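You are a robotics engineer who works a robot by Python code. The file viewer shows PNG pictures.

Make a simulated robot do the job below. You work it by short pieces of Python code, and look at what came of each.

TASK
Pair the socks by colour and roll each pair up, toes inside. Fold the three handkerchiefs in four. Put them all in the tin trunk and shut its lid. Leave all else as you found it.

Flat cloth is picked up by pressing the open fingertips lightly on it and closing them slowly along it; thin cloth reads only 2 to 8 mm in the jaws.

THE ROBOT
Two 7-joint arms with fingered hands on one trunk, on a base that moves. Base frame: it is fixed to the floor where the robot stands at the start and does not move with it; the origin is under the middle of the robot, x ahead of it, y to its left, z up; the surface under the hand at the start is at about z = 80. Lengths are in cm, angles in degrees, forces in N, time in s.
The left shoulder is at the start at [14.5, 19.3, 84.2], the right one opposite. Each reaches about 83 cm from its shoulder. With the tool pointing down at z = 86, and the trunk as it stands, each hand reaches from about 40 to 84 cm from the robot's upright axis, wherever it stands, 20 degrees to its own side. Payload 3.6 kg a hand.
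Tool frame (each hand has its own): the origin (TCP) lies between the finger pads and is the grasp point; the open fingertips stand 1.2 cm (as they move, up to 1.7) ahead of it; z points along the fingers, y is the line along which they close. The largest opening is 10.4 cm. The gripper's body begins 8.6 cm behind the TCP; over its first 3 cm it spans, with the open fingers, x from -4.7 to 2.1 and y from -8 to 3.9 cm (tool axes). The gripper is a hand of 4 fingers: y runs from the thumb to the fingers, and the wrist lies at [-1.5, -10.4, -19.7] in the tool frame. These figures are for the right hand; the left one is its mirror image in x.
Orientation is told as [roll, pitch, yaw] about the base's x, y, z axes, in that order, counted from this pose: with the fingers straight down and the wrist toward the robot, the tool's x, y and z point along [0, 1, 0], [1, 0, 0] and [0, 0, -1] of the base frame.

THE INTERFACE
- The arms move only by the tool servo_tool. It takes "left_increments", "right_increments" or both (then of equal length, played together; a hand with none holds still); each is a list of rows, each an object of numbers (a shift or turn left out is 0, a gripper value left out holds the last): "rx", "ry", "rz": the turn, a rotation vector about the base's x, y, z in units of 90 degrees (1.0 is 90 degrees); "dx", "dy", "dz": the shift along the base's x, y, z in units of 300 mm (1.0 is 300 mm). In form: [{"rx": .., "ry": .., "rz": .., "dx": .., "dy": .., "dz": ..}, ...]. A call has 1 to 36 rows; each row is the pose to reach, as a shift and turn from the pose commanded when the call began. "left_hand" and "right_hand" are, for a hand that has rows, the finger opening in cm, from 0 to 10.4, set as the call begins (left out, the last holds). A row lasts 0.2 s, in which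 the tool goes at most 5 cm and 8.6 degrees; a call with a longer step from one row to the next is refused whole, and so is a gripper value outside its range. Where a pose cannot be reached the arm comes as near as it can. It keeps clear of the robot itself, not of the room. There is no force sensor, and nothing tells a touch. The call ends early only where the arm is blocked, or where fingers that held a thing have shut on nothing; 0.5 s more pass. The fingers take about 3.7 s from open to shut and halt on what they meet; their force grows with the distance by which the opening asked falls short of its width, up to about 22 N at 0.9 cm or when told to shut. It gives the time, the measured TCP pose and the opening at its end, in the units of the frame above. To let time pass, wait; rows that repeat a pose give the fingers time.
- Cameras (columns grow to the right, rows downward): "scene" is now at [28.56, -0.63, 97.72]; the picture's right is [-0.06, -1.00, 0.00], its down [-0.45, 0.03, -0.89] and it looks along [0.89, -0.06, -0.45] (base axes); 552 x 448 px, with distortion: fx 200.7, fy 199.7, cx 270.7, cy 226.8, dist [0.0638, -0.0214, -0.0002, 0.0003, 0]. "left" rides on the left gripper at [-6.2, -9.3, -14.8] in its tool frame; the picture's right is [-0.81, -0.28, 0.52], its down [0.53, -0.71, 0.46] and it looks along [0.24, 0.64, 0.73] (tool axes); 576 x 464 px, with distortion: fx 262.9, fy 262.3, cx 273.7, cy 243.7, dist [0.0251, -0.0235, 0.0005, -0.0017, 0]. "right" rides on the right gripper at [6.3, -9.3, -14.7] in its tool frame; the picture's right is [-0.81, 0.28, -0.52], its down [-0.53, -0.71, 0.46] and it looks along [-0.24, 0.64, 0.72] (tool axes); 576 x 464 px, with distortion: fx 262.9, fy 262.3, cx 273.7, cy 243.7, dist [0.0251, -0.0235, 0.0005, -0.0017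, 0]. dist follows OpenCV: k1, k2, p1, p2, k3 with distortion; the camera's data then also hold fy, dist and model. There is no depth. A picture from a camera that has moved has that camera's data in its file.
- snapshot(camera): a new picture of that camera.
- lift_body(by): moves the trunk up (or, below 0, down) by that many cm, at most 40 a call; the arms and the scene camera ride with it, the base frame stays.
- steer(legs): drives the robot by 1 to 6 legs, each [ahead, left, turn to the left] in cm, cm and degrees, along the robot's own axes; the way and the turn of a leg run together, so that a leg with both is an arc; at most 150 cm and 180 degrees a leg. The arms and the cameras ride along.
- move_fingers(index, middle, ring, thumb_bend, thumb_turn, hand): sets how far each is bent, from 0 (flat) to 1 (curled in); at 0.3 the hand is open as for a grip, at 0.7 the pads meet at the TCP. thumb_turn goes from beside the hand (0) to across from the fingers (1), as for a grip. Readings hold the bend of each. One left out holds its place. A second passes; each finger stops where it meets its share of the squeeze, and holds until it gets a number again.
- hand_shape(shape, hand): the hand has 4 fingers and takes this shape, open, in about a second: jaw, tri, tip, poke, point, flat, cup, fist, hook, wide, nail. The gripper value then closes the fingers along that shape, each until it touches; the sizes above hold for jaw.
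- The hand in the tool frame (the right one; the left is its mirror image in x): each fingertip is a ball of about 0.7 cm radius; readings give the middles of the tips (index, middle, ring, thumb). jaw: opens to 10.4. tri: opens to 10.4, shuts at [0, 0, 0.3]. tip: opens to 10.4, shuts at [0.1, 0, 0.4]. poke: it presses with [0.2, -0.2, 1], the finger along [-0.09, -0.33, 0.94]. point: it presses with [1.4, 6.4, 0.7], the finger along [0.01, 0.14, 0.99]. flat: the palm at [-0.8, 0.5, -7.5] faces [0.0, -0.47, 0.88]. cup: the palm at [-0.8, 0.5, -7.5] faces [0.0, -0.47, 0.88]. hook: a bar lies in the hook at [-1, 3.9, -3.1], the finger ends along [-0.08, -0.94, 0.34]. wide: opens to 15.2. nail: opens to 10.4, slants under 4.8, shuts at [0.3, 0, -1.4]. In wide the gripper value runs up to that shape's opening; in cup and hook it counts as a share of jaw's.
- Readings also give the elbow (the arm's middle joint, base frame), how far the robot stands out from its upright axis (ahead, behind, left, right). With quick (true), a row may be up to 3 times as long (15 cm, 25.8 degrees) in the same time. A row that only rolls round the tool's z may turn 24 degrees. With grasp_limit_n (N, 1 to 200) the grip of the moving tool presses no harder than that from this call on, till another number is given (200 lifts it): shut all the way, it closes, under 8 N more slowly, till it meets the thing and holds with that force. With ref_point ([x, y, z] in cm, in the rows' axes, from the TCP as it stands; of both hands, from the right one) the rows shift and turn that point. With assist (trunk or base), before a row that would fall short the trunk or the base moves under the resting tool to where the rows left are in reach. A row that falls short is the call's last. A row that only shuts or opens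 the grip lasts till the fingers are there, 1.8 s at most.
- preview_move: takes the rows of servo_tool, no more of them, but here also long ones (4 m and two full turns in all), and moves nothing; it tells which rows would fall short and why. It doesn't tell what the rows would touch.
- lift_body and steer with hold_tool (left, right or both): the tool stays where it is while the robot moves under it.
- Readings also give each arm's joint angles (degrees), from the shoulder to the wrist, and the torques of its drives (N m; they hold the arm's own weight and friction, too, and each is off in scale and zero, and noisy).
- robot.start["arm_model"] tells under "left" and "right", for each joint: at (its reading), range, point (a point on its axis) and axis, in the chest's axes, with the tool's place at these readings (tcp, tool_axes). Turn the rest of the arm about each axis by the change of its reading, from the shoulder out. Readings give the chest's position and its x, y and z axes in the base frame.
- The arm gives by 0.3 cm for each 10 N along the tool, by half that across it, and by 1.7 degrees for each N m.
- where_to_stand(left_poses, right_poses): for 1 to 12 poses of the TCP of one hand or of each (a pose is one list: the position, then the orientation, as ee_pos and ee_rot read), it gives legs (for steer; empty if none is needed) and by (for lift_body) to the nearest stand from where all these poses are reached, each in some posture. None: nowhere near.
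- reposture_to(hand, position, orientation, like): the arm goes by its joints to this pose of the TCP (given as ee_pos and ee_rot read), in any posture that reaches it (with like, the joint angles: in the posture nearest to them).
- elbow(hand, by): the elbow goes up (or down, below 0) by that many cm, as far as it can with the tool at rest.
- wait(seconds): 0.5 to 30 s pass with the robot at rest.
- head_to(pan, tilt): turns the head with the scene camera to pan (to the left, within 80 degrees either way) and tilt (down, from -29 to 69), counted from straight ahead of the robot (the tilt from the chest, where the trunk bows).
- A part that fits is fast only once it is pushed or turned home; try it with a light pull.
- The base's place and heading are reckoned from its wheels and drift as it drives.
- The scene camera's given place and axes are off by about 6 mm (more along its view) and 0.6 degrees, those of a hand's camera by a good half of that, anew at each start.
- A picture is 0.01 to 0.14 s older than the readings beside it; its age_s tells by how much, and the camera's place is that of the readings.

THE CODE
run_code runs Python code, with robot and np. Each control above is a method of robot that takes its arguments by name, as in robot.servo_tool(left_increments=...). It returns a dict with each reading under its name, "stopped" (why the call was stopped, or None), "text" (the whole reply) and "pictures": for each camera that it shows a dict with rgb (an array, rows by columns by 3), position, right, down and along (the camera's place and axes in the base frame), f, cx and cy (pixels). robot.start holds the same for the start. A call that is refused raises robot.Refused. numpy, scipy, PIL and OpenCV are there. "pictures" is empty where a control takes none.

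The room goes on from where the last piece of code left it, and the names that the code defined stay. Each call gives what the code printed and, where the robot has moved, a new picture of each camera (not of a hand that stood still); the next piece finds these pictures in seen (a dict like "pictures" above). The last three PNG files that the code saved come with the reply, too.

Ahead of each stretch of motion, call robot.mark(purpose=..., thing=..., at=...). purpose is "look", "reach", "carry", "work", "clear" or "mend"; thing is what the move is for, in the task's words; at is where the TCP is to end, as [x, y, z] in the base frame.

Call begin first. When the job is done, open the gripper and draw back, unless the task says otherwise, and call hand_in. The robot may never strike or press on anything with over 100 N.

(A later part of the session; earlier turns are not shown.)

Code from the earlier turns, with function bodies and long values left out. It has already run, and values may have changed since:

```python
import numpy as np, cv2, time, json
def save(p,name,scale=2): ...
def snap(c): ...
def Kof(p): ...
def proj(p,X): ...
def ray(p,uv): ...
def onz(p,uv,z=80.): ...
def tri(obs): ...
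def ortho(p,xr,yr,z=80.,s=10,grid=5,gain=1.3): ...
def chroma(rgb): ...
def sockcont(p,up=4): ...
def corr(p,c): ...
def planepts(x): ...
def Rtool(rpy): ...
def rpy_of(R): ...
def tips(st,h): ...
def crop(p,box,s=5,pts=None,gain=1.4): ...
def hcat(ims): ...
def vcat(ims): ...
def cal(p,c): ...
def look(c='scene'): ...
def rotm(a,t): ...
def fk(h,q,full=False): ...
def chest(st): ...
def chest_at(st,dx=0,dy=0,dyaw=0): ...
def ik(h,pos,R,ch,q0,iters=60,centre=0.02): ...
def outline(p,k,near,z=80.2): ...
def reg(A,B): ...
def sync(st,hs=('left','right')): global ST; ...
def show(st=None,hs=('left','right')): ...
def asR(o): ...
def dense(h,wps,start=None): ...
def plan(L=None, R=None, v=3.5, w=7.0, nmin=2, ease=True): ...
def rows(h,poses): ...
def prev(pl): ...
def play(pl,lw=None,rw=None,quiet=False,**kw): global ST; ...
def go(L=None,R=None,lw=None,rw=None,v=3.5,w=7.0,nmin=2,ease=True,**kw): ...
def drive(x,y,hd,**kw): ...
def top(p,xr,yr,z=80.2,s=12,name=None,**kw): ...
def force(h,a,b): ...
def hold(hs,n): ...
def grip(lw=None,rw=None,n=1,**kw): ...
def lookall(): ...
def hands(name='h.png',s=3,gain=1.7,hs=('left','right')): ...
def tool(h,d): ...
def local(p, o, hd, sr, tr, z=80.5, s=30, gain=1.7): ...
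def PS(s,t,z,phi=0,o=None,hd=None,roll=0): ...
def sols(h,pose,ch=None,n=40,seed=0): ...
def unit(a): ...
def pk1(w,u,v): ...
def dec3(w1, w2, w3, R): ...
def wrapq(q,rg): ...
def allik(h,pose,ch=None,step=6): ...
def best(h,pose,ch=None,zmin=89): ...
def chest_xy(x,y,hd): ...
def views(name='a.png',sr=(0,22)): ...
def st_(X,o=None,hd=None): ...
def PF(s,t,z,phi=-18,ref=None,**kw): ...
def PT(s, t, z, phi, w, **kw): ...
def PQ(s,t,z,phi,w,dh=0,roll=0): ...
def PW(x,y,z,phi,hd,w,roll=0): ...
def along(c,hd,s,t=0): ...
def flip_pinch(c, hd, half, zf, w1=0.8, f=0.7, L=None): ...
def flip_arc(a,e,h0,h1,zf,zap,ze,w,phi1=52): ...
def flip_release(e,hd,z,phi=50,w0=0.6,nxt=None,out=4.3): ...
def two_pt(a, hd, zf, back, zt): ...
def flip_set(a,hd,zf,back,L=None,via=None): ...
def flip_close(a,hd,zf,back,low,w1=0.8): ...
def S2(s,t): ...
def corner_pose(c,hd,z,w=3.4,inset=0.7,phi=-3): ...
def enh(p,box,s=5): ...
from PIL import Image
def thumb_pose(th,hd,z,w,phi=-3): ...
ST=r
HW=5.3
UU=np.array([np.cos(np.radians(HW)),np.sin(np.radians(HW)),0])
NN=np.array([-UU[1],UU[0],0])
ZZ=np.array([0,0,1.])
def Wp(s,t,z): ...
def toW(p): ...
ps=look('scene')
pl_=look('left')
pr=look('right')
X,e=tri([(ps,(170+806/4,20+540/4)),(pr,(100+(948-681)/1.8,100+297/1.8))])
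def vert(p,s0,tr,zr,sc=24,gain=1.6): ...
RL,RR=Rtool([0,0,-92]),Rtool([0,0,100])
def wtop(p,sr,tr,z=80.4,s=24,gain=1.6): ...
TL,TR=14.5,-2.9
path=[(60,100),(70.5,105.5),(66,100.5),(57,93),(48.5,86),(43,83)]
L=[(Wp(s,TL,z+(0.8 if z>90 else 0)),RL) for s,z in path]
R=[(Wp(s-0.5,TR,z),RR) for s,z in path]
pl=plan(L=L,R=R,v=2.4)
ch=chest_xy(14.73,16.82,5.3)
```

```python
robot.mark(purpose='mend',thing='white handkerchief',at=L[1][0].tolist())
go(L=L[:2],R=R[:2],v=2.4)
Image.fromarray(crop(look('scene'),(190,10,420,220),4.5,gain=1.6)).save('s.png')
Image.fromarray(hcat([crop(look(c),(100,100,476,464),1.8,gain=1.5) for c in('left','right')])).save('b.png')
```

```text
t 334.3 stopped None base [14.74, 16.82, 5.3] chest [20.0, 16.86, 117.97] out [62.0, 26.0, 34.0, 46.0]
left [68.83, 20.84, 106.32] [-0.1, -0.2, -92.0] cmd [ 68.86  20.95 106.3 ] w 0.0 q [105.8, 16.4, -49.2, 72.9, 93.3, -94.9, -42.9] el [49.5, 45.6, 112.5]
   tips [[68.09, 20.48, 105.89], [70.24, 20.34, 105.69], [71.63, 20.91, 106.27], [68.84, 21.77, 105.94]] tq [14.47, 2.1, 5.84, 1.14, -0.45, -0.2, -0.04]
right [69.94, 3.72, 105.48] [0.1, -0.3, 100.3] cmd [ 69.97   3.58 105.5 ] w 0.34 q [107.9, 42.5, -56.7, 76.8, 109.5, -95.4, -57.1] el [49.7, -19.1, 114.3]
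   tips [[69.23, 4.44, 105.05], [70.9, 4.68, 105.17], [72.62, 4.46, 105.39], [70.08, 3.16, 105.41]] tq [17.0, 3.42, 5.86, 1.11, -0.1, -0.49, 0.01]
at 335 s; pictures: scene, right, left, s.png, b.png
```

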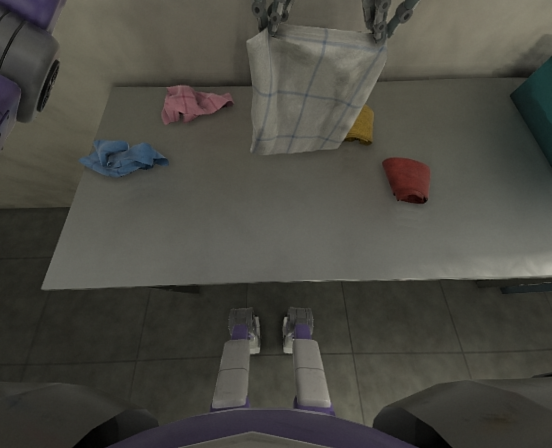

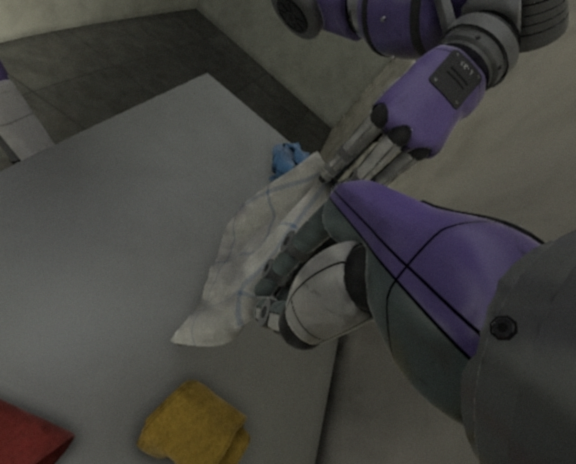

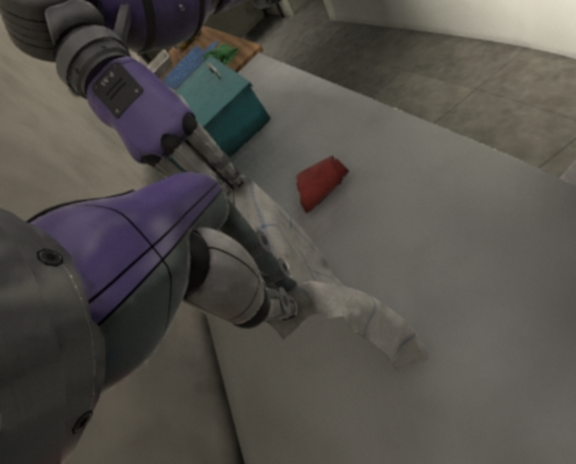

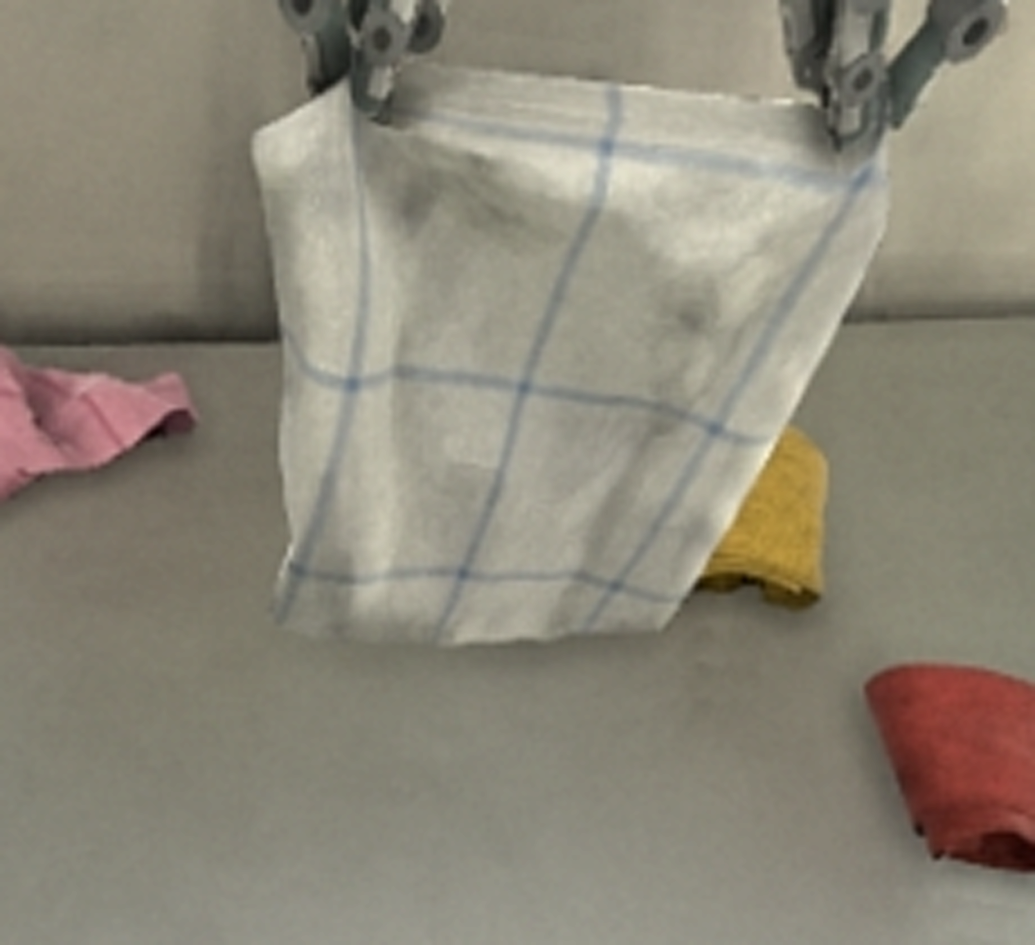

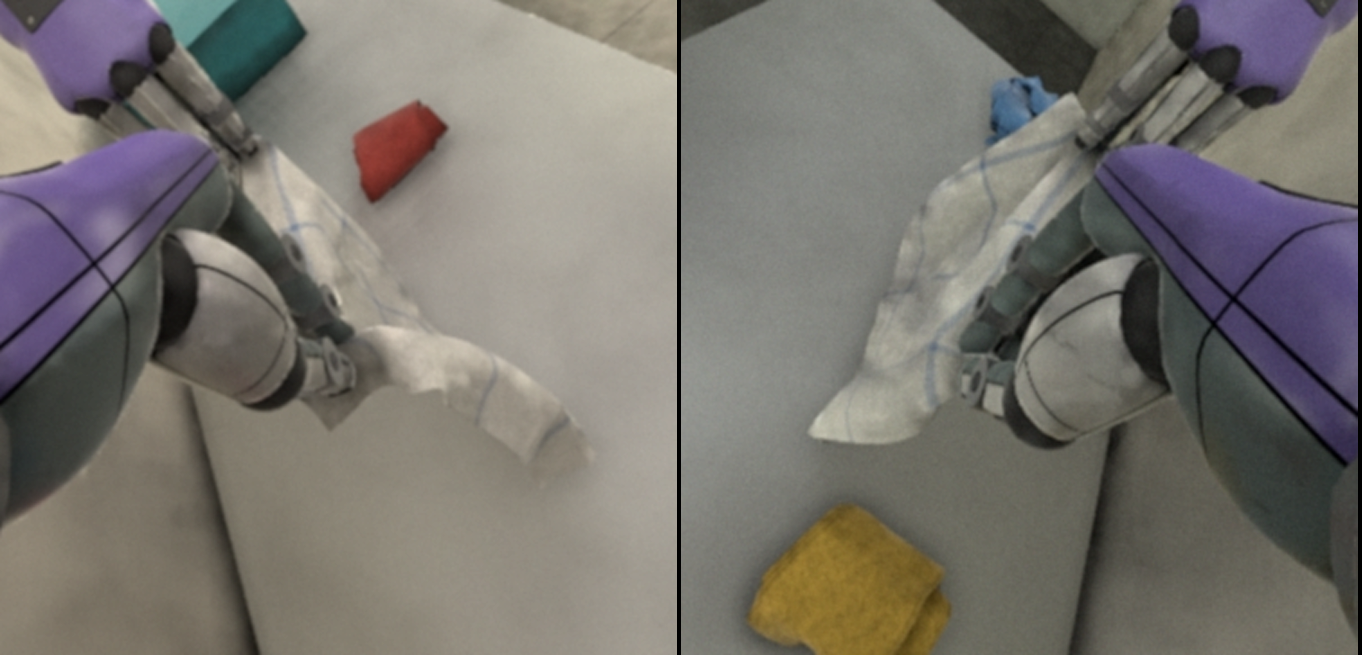

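```python
RL=Rtool([0,0,-55])
go(L=[(Wp(70.3,14.3,106.3),RL)],w=6)
Image.fromarray(crop(look('scene'),(190,10,420,220),4.5,gain=1.6)).save('s.png')
Image.fromarray(hcat([crop(look(c),(100,100,476,464),1.8,gain=1.5) for c in('left','right')])).save('b.png')
```

```text
!! stopped in row 9 (right hand): the held thing left the tool; the commanded pose is now the measured one [] ["left joints allow a turn about the tool's z of: [80.0, -170.0]"]
t 337.7 stopped stopped in row 9 (right hand): the held thing left the tool; the commanded pose is now the measured one base [14.74, 16.81, 5.3] chest [19.99, 16.86, 117.99] out [61.0, 26.0, 37.0, 46.0]
left [68.69, 20.72, 106.3] [0.0, 0.1, -55.1] cmd [ 68.69  20.72 106.3 ] w 0.0 q [103.5, 23.8, -52.3, 93.8, 75.9, -84.9, 1.3] el [47.9, 49.3, 111.4]
   tips [[68.34, 20.0, 105.77], [69.75, 21.51, 105.87], [70.89, 22.46, 106.26], [68.18, 21.31, 105.91]] tq [13.34, 0.22, 6.28, 1.07, 0.07, 0.48, 0.03]
Traceback (most recent call last):
  File "code105", line 2, in <module>
    go(L=[(Wp(70.3,14.3,106.3),RL)],w=6)
    ~~^^^^^^^^^^^^^^^^^^^^^^^^^^^^^^^^^^
  File "code11", line 68, in go
    def go(L=None,R=None,lw=None,rw=None,v=3.5,w=7.0,nmin=2,ease=True,**kw): return play(plan(L,R,v,w,nmin,ease),lw,rw,**kw)
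                                                                                    ~~~~^^^^^^^^^^^^^^^^^^^^^^^^^^^^^^^^^^^^
  File "code11", line 65, in play
    sync(r,list(pl));show(r,list(pl));raise RuntimeError('stopped')
                                      ^^^^^^^^^^^^^^^^^^^^^^^^^^^^^
RuntimeError: stopped
at 338 s; pictures: scene, right, left
```

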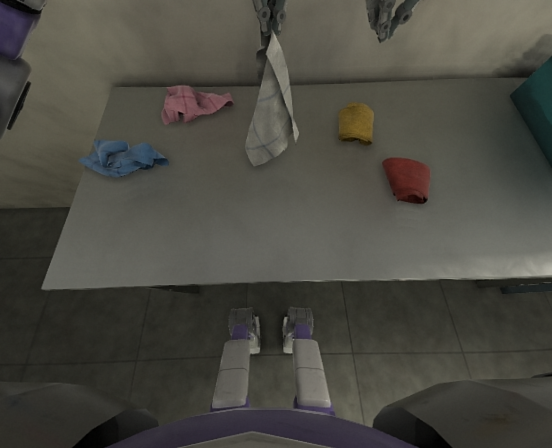

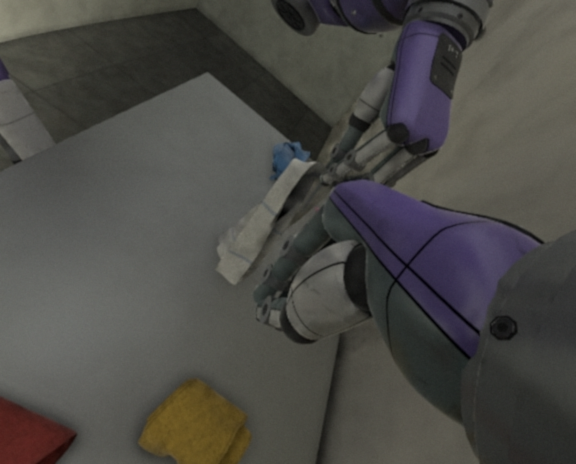

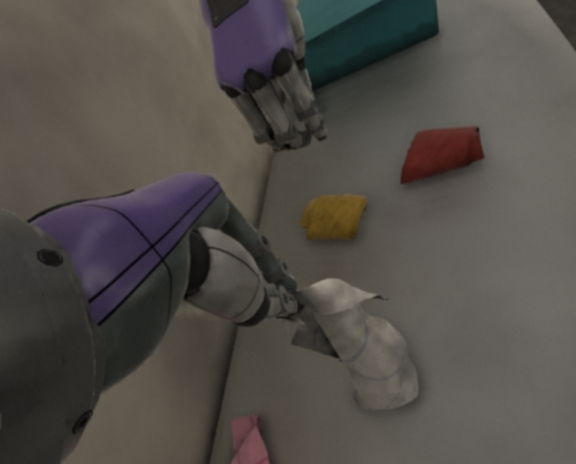

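```python
sync(ST,['left','right']);show()
ps=look('scene');pl_=look('left');pr=look('right')
Image.fromarray(crop(ps,(220,20,330,180),6,gain=1.6)).save('s.png')
Image.fromarray(hcat([crop(pl_,(270,250,450,430),4,gain=1.6),crop(pr,(180,130,360,310),4,gain=1.6)])).save('b.png')
```

```text
t 337.7 stopped stopped in row 9 (right hand): the held thing left the tool; the commanded pose is now the measured one base [14.74, 16.81, 5.3] chest [19.99, 16.86, 117.99] out [61.0, 26.0, 37.0, 46.0]
left [68.69, 20.72, 106.3] [0.0, 0.1, -55.1] cmd [ 68.69  20.72 106.3 ] w 0.0 q [103.5, 23.8, -52.3, 93.8, 75.9, -84.9, 1.3] el [47.9, 49.3, 111.4]
   tips [[68.34, 20.0, 105.77], [69.75, 21.51, 105.87], [70.89, 22.46, 106.26], [68.18, 21.31, 105.91]] tq [13.34, 0.22, 6.28, 1.07, 0.07, 0.48, 0.03]
right [69.93, 3.6, 105.49] [0.1, -0.1, 100.3] cmd [ 69.93   3.6  105.49] w 0.0 q [107.9, 42.6, -56.7, 76.9, 109.3, -95.4, -57.1] el [49.7, -19.2, 114.3]
   tips [[69.22, 3.9, 105.04], [70.94, 4.1, 105.08], [72.53, 4.53, 105.41], [70.01, 2.98, 105.24]] tq [16.87, 1.05, 6.16, 1.59, 0.58, 0.32, 0.03]
at 341 s; pictures: s.png, b.png
```

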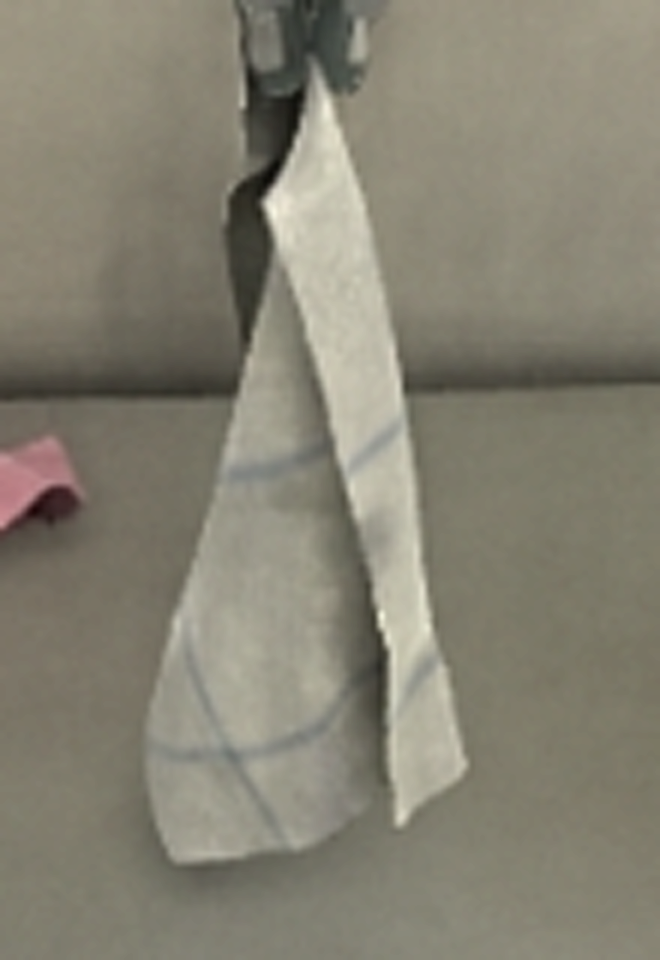

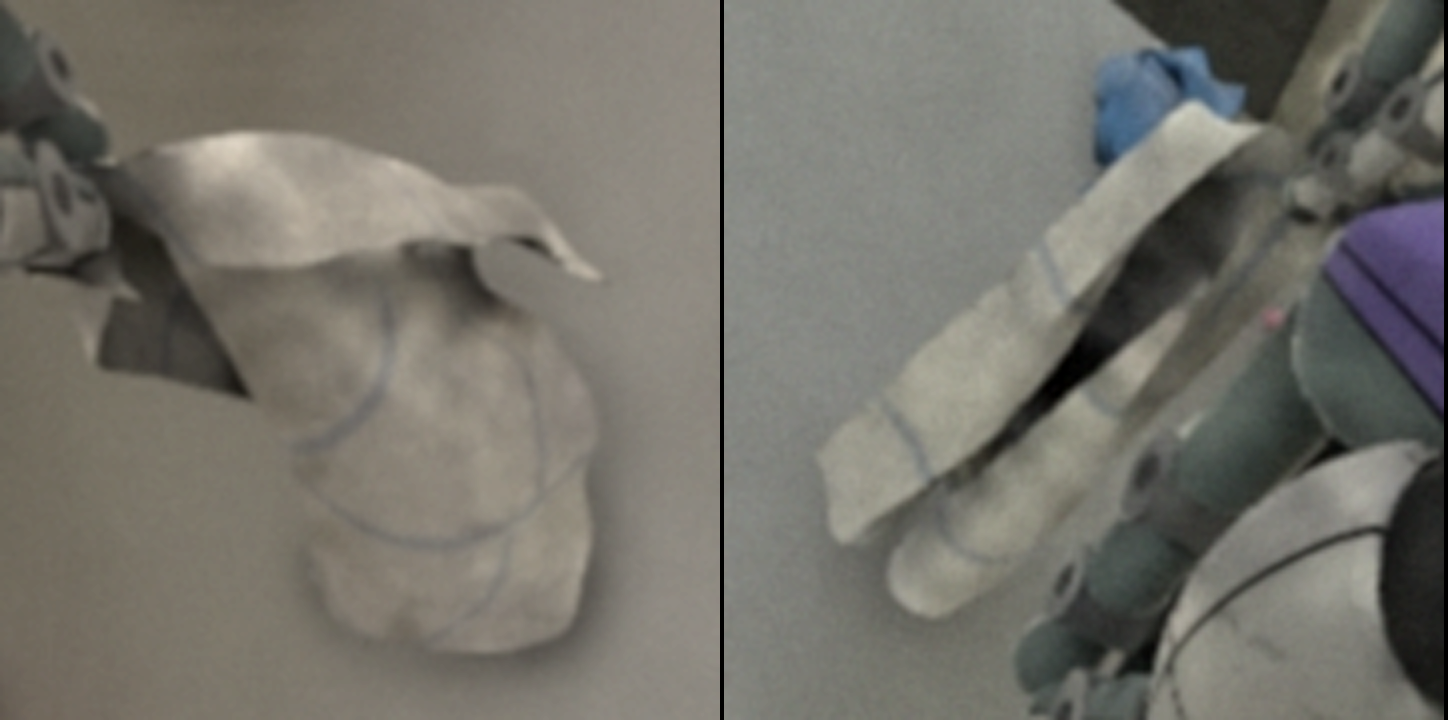

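```python
def cu(box,s,uv,off=0): return (box[0]+(uv[0]-off+.5)/s-.5,box[1]+(uv[1]+.5)/s-.5)
bs,bl,br=(220,20),(270,250),(180,130)
for nm,a,b,c in [('D',(400,826),(601,277),(820,457)),('sharp',(263,205),(195,265),(1192,103)),('2nd',(467,768),(520,190),(843,540)),('l1',(397,715),None,(885,400)),('l2',(350,472),None,(1035,250))]:
    obs=[(ps,cu(bs,6,a)),(pr,cu(br,4,c,724))]+([(pl_,cu(bl,4,b))] if b else [])
    X,e=tri(obs);print(nm,toW(X).round(1),np.round(e,2))
print(toW(onz(pl_,[cu(bl,4,u) for u in[(560,635),(435,650),(335,625),(590,430)]],80.4)).round(1))
```

```text
D [63.4 10.7 86. ] [0.13 0.27 0.17]
sharp [ 66.9  15.3 104.8] [0.31 0.61 0.82]
2nd [65.7  8.1 86.4] [0.1  0.46 0.4 ]
l1 [64.3 11.1 90.7] [0.1 0.1]
l2 [65.3 13.  98.8] [0.04 0.04]
[[65.6 20.1 80.4]
 [69.2 21.2 80.4]
 [72.4 21.1 80.4]
 [64.4 14.1 80.4]]
at 341 s; pictures: none, as the robot has not moved
```

```python
L=[(Wp(67,15,111),Rtool([0,0,-10])),(Wp(62,16,112),Rtool([0,0,55]))]
R=[(Wp(67,-4,102),Rtool([30,0,45])),(Wp(62,-1,97.5),Rtool([62,0,-22]))]
pl=plan(L=L,R=R,v=2.5,w=7);ok=prev(pl)
ch=chest_xy(14.73,16.82,5.3)
print(best('left',L[-1],ch),best('right',R[-1],ch))
print(best('right',(Wp(67.7,10.7,93),R[-1][1]),ch))
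```

```text
22 rows: every row is in reach
left fingertips at the last pose, as now bent (base frame): [[61.1, 21.6, 111.5], [59.2, 22.4, 111.5], [57.9, 23.2, 112.0], [59.8, 21.0, 111.6]]
right fingertips at the last pose, as now bent (base frame): [[62.4, 5.2, 97.8], [62.0, 4.4, 96.4], [61.7, 3.4, 95.0], [61.3, 5.1, 97.4]]
(array([ 154.39270412,   10.84832994, -101.90810323,  101.67370519,
         97.74810686, -105.69943293,  132.24451086]), array([ 45.04102275,  41.58239371, 135.0931221 ]), np.float64(9.300567067451567)) (array([ 15.81273388,  48.63562133,   0.2268885 , 141.30524248,
        30.95704338, -46.96346736,  93.69079627]), array([ 24.14065385, -25.612211  ,  96.28877018]), np.float64(68.03653264063553))
(array([ 40.81512352,  34.63141384, -34.23565357, 128.05657619,
         5.5445079 , -53.19277363, 105.76584087]), array([ 33.21756114, -17.71167794,  91.65222696]), np.float64(57.63141384438012))
at 341 s; pictures: scene
```

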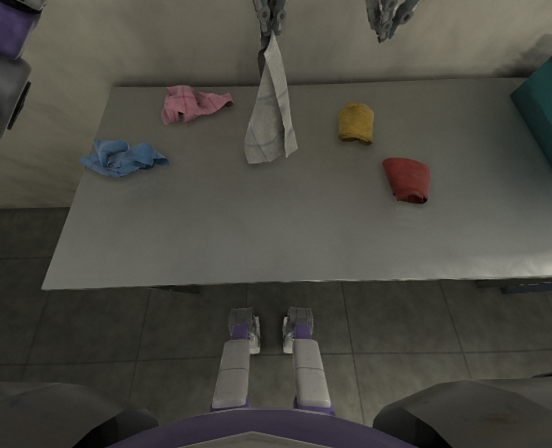

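```python
L=[(Wp(67.5,15,110.5),Rtool([0,-5,-15])),(Wp(64,16,111.5),Rtool([0,-12,35]))]
R=[(Wp(67,-4,102),Rtool([28,0,40])),(Wp(60.5,0.5,98),Rtool([58,0,-35]))]
pl=plan(L=L,R=R,v=2.5,w=7)
if prev(pl):
    robot.mark(purpose='mend',thing='white handkerchief',at=R[-1][0].tolist())
    play(pl,rw=5.0,grasp_limit_n=200)
ps=look('scene');pl_=look('left');pr=look('right')
Image.fromarray(crop(ps,(200,0,400,200),5,gain=1.6)).save('s.png')
Image.fromarray(hcat([crop(pl_,(100,100,476,464),1.8,gain=1.5),crop(pr,(100,100,476,464),1.8,gain=1.5)])).save('b.png')
```

```text
23 rows: right hand would fall short: row 20, 21, 22, 23 (row 20: joint 4 at its end (1 is at the shoulder); short by 0.3 cm and 2.0 degrees; the last pose is in reach with the trunk moved by 5.0 cm; with assist the robot looks for a place from which the rows are in reach)
left fingertips at the last pose, as now bent (base frame): [[63.1, 21.5, 111.1], [61.6, 23.0, 111.0], [60.6, 24.1, 111.5], [61.7, 21.4, 110.9]]
right fingertips at the last pose, as now bent (base frame): [[60.9, 6.4, 98.3], [60.3, 5.6, 96.9], [59.7, 4.7, 95.6], [59.8, 6.6, 97.9]]
at 341 s; pictures: scene, s.png, b.png
```

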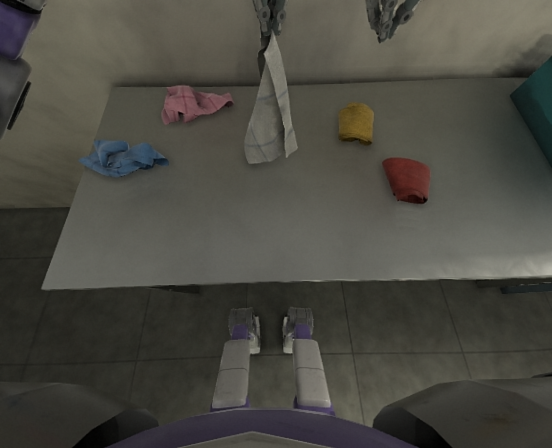

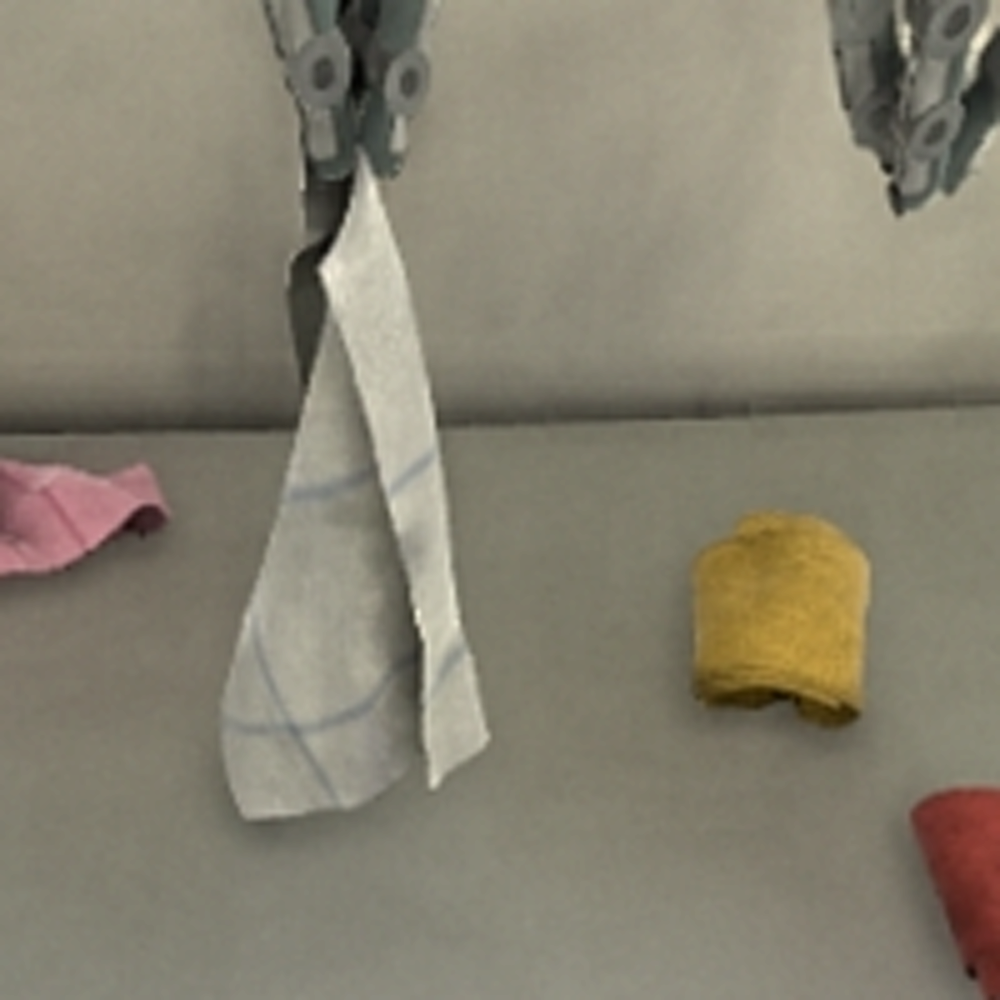

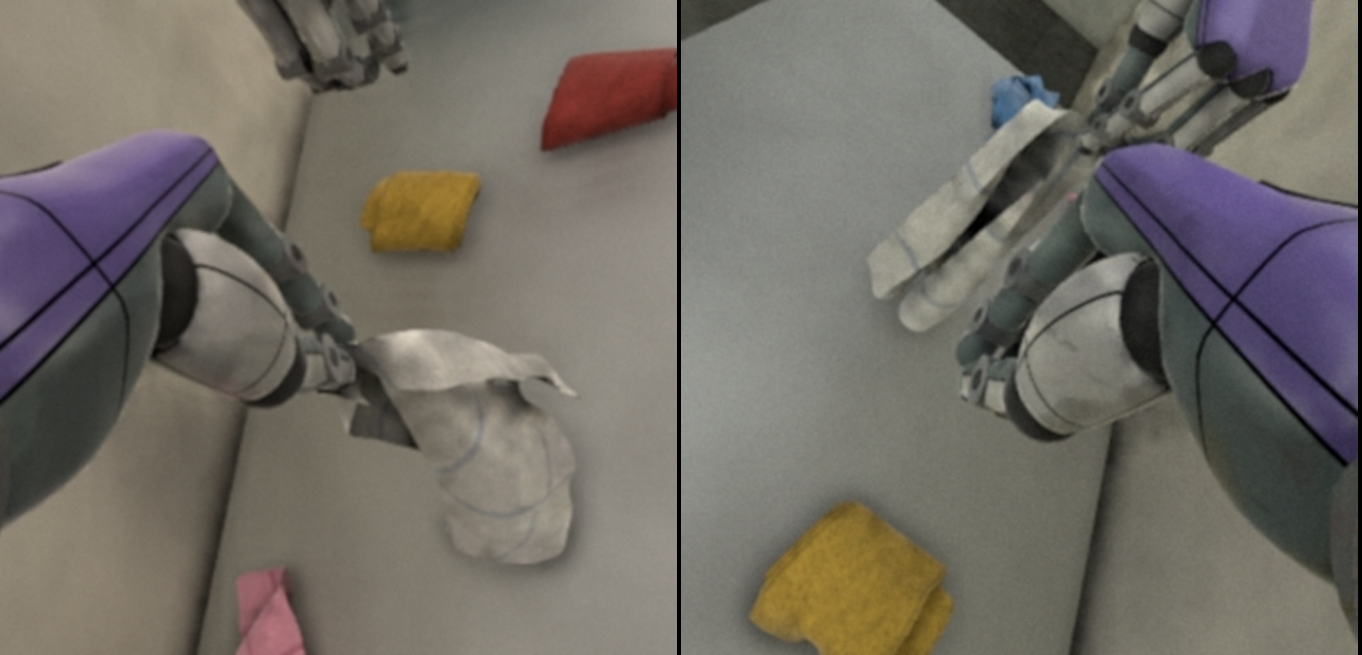

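```python
L=[(Wp(69,15,110.5),Rtool([0,-5,-15])),(Wp(68,16,111.5),Rtool([0,-12,35]))]
R=[(Wp(68.5,-4,102),Rtool([28,0,40])),(Wp(65,0.5,98),Rtool([58,0,-33]))]
pl=plan(L=L,R=R,v=2.5,w=7)
if prev(pl):
    robot.mark(purpose='mend',thing='white handkerchief',at=R[-1][0].tolist())
    play(pl,rw=5.0,grasp_limit_n=200)
ps=look('scene');pl_=look('left');pr=look('right')
Image.fromarray(crop(ps,(200,0,400,200),5,gain=1.6)).save('s.png')
Image.fromarray(hcat([crop(pl_,(100,100,476,464),1.8,gain=1.5),crop(pr,(100,100,476,464),1.8,gain=1.5)])).save('b.png')
```

```text
23 rows: every row is in reach
left fingertips at the last pose, as now bent (base frame): [[67.0, 21.9, 111.1], [65.6, 23.3, 111.0], [64.5, 24.4, 111.5], [65.7, 21.8, 110.9]]
right fingertips at the last pose, as now bent (base frame): [[65.4, 6.8, 98.3], [64.8, 6.1, 96.9], [64.3, 5.1, 95.6], [64.3, 7.0, 97.9]]
t 346.5 stopped None base [14.73, 16.81, 5.3] chest [19.98, 16.85, 118.05] out [54.0, 26.0, 29.0, 54.0]
left [66.26, 22.24, 111.53] [0.0, -12.0, 35.0] cmd [ 66.23  22.21 111.5 ] w 0.0 q [139.9, 14.3, -92.1, 104.7, 67.0, -110.2, 111.9] el [48.1, 43.7, 128.6]
   tips [[67.15, 22.02, 111.14], [65.54, 23.35, 111.1], [64.52, 24.44, 111.46], [65.89, 21.95, 111.09]] tq [11.32, 1.05, 6.33, -1.58, -1.16, -0.35, 0.07]
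right [64.72, 6.49, 98.04] [58.1, -0.1, -33.2] cmd [64.68  6.5  98.  ] w 4.93 q [60.4, 67.3, -52.6, 142.4, 5.6, -62.8, 139.6] el [35.1, -29.1, 106.1]
   tips [[67.7, 5.31, 98.32], [67.36, 4.55, 96.87], [66.69, 3.45, 95.7], [62.14, 8.5, 97.88]] tq [8.75, 5.63, 5.1, 3.04, -0.66, 0.25, -0.07]
at 347 s; pictures: scene, right, left, s.png, b.png
```

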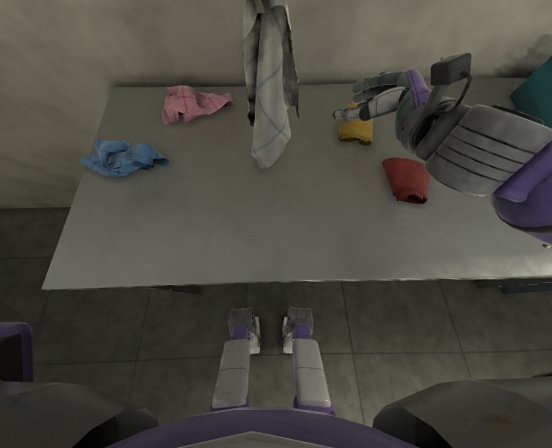

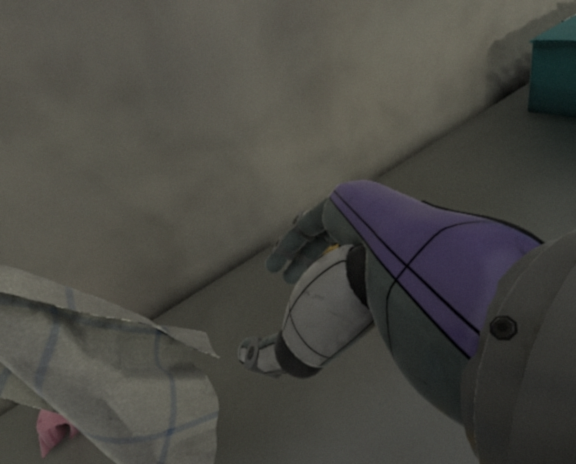

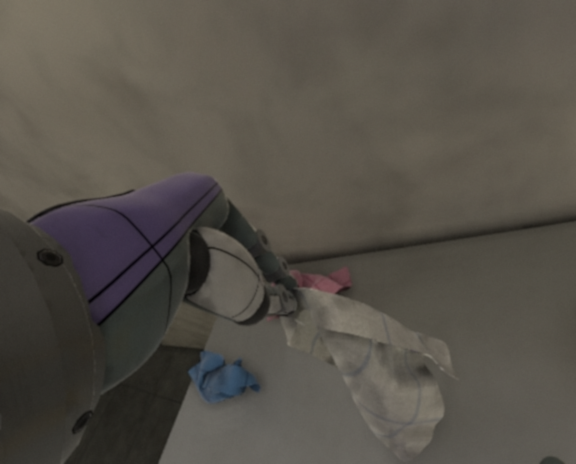

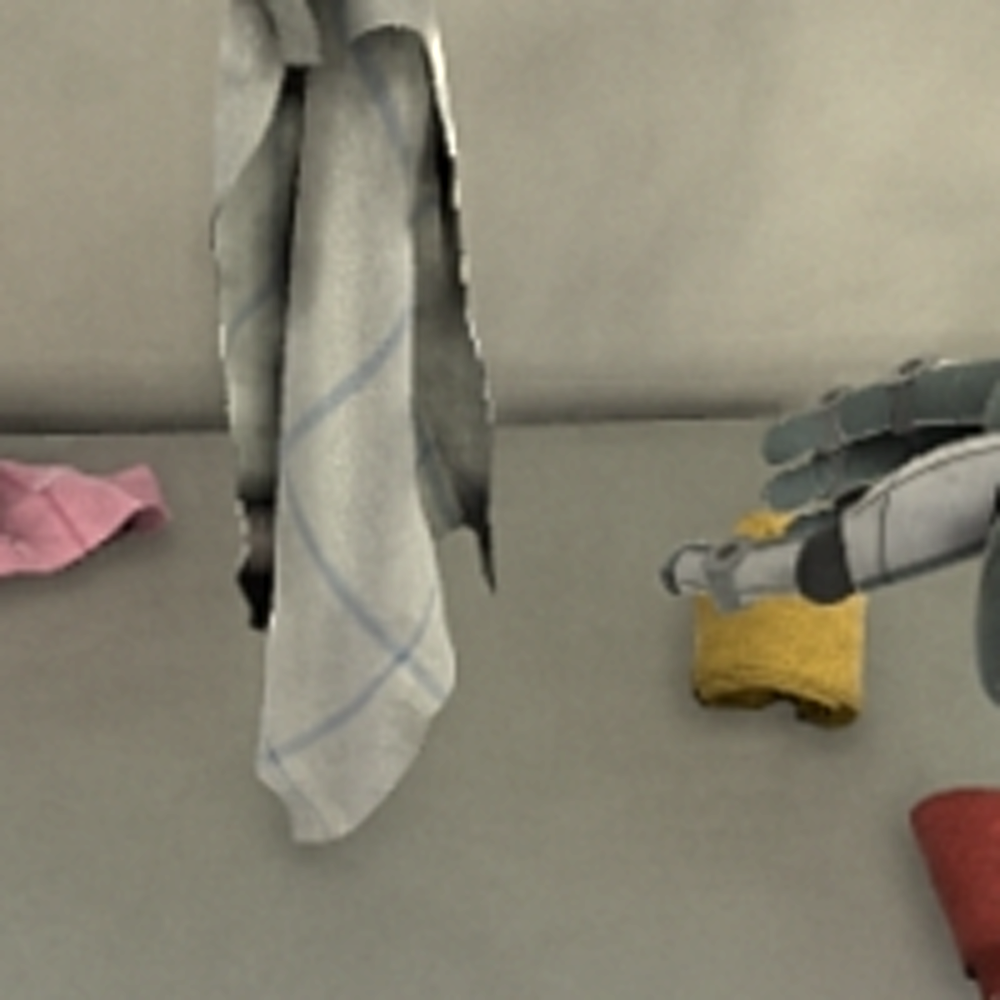

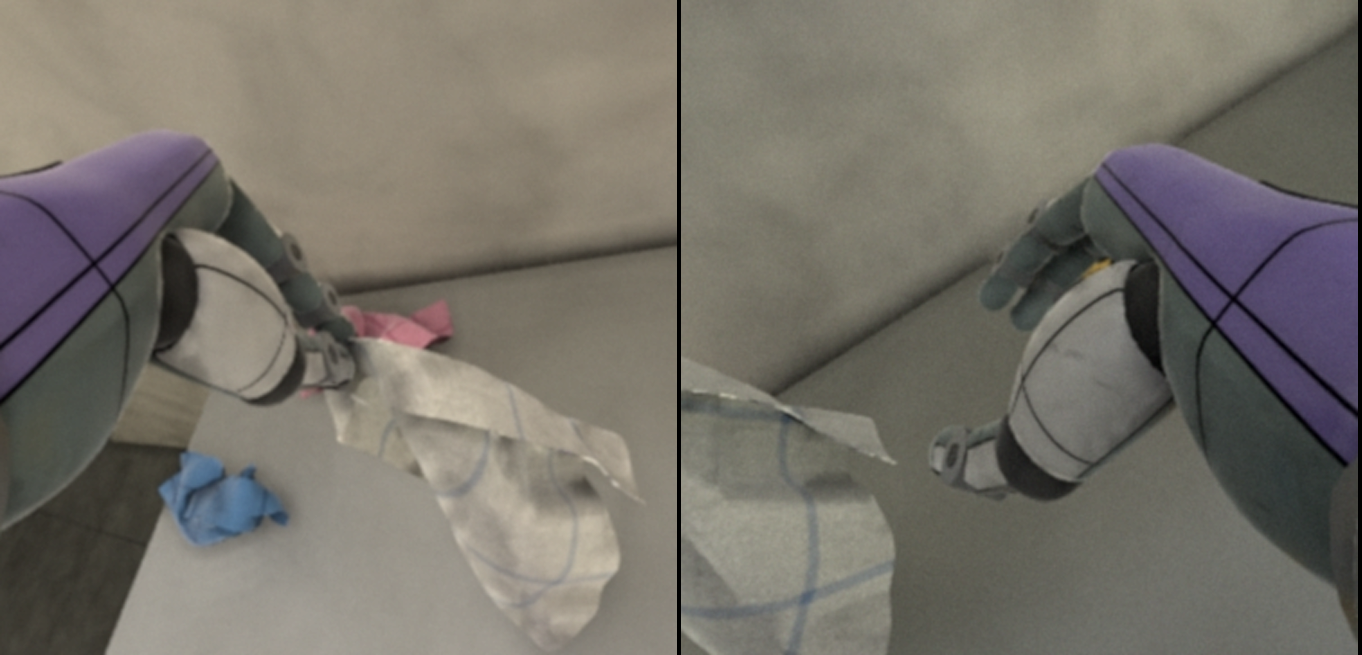

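```python
ps=look('scene');pl_=look('left');pr=look('right')
Image.fromarray(hcat([crop(ps,(260,50,330,140),7,gain=1.6),crop(pl_,(390,310,480,400),7,gain=1.6)])).save('s.png')
Image.fromarray(crop(pr,(40,260,260,420),5,gain=1.6)).save('b.png')
for nm,a,b,c in [('D',(495,592),(643,501),(897,463)),('2nd',(478,527),(624,434),(873,418))]:
    obs=[(ps,cu((200,0),5,a)),(pr,cu((100,100),1.8,c,681)),(pl_,cu((100,100),1.8,b))]
    X,e=tri(obs);print(nm,toW(X).round(1),np.round(e,2))
```

```text
D [69.4  8.1 90.8] [0.23 0.29 0.1 ]
2nd [72.9  8.8 91.1] [0.18 0.32 0.15]
at 347 s; pictures: s.png, b.png
```

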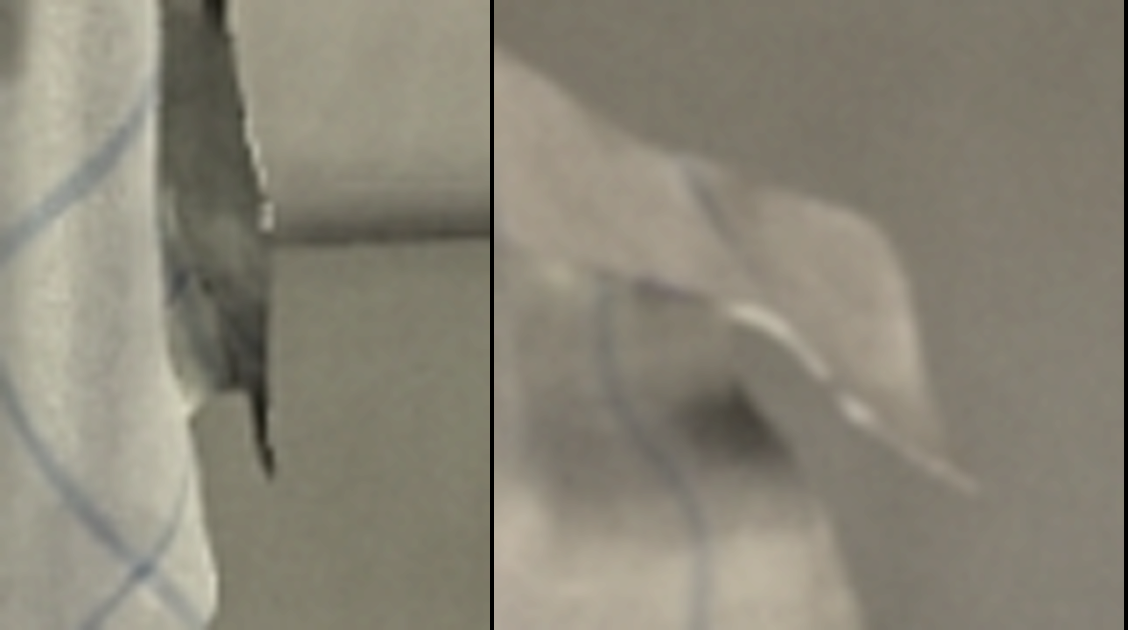

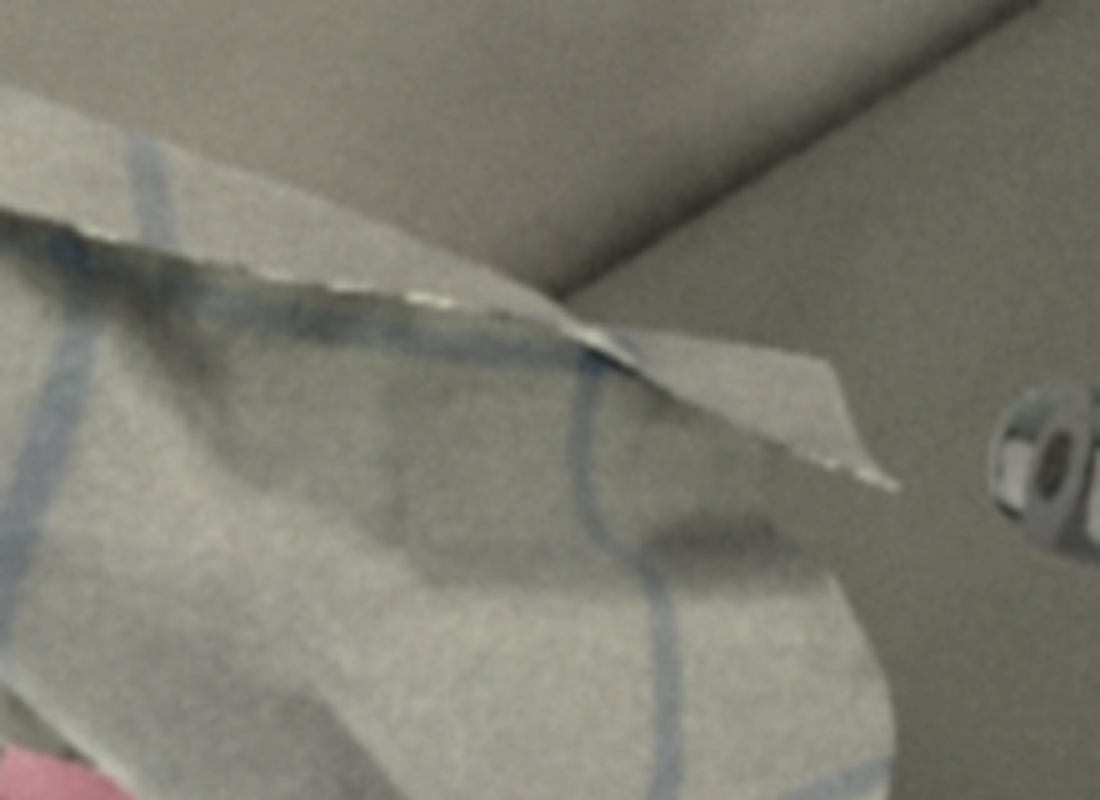

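```python
Rg=Rtool([58,0,-50])
tipc=Wp(71.2,8.8,92.8);G=tipc-Rg@np.array([0,0,.4])
R=[(G+Wp(-5.0,-1.2,1.2),Rg),(G+Wp(-2.5,-0.3,0.3),Rg),(G,Rg)]
pl=plan(R=R,v=1.5,w=5)
if prev(pl):
    robot.mark(purpose='reach',thing='white handkerchief',at=G.tolist())
    play(pl,rw=4.0)
ims=[crop(look('right'),(160,200,380,420),3,gain=1.7),crop(look('left'),(330,240,550,460),3,gain=1.7)]
Image.fromarray(hcat(ims)).save('h.png')
```

```text
11 rows: every row is in reach
right fingertips at the last pose, as now bent (base frame): [[72.4, 13.1, 93.3], [71.7, 12.5, 91.9], [70.8, 11.6, 90.6], [67.9, 17.8, 92.9]]
t 349.1 stopped None base [14.73, 16.81, 5.3] chest [20.0, 16.86, 118.0] out [58.0, 26.0, 29.0, 41.0]
right [69.86, 15.14, 93.03] [58.1, 0.0, -50.0] cmd [69.82 15.12 93.01] w 3.91 q [64.6, 33.1, -62.5, 124.3, -13.8, -89.0, 140.6] el [42.3, -15.4, 95.8]
   tips [[72.08, 13.46, 93.36], [71.42, 12.85, 91.92], [70.53, 11.97, 90.69], [68.27, 17.48, 92.86]] tq [11.7, 0.44, 4.92, 4.65, -0.75, 0.23, -0.07]
at 349 s; pictures: scene, right, h.png
```

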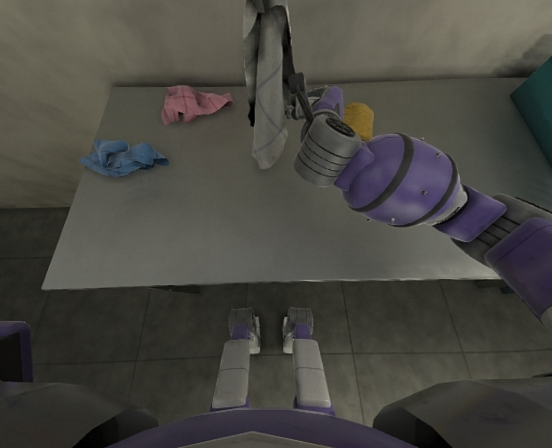

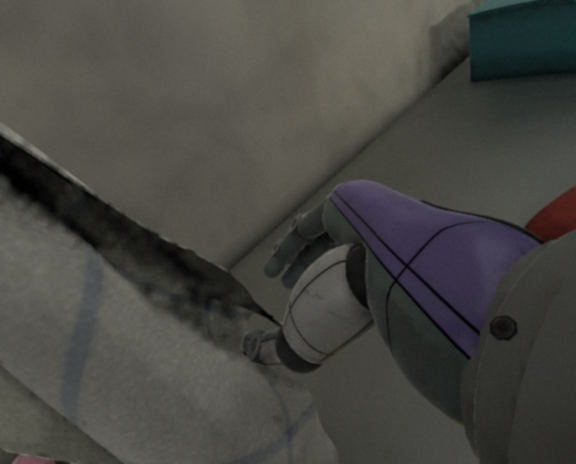

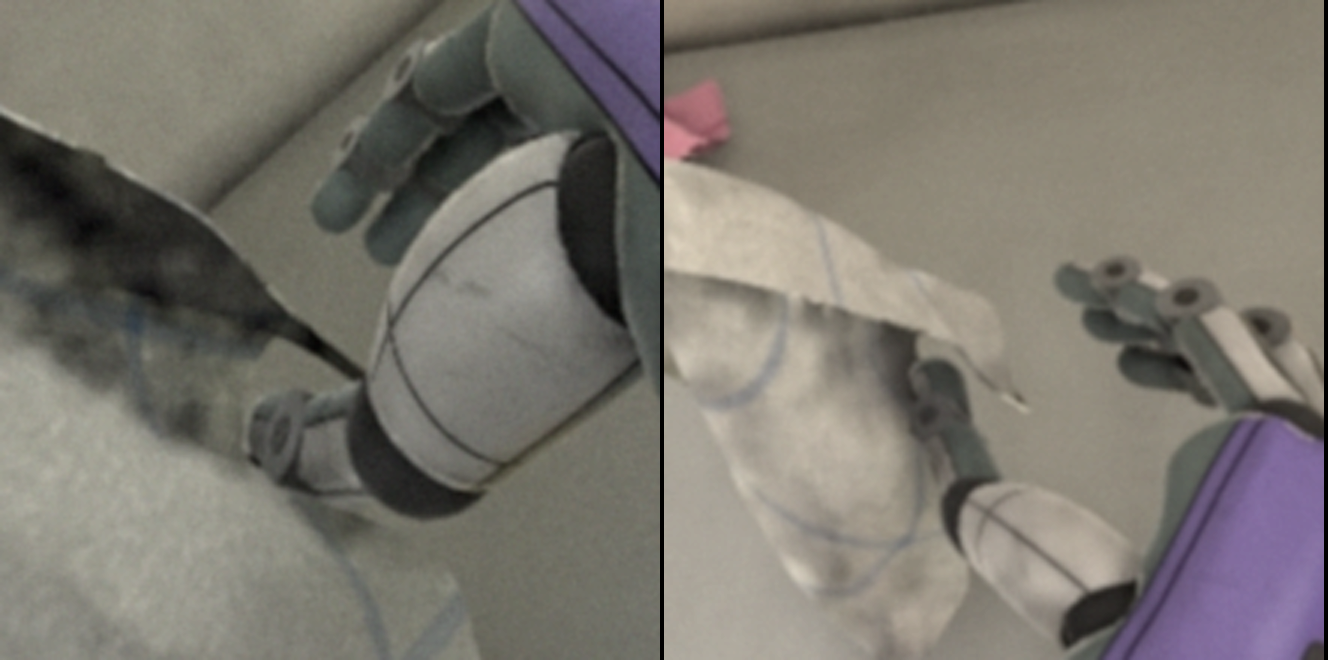

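```python
G2=G+np.array([0.6,0.55,-0.1])
go(R=[(G2,Rg)],rw=0,nmin=8,ease=False,grasp_limit_n=14)
ims=[crop(look('right'),(160,200,380,420),3,gain=1.7),crop(look('left'),(330,240,550,460),3,gain=1.7)]
Image.fromarray(hcat(ims)).save('h.png')
```

```text
t 351.9 stopped None base [14.73, 16.81, 5.3] chest [19.99, 16.86, 118.0] out [58.0, 26.0, 29.0, 41.0]
right [70.39, 15.65, 92.92] [58.1, -0.1, -50.0] cmd [70.42 15.67 92.91] w 0.0 q [65.0, 31.9, -62.5, 122.7, -13.9, -88.6, 140.3] el [42.6, -14.8, 95.6]
   tips [[71.43, 15.52, 93.19], [70.5, 15.36, 91.69], [69.31, 14.68, 90.46], [70.27, 16.49, 92.64]] tq [11.64, 0.62, 4.94, 4.62, -0.78, 0.29, -0.03]
at 352 s; pictures: scene, right, h.png
```

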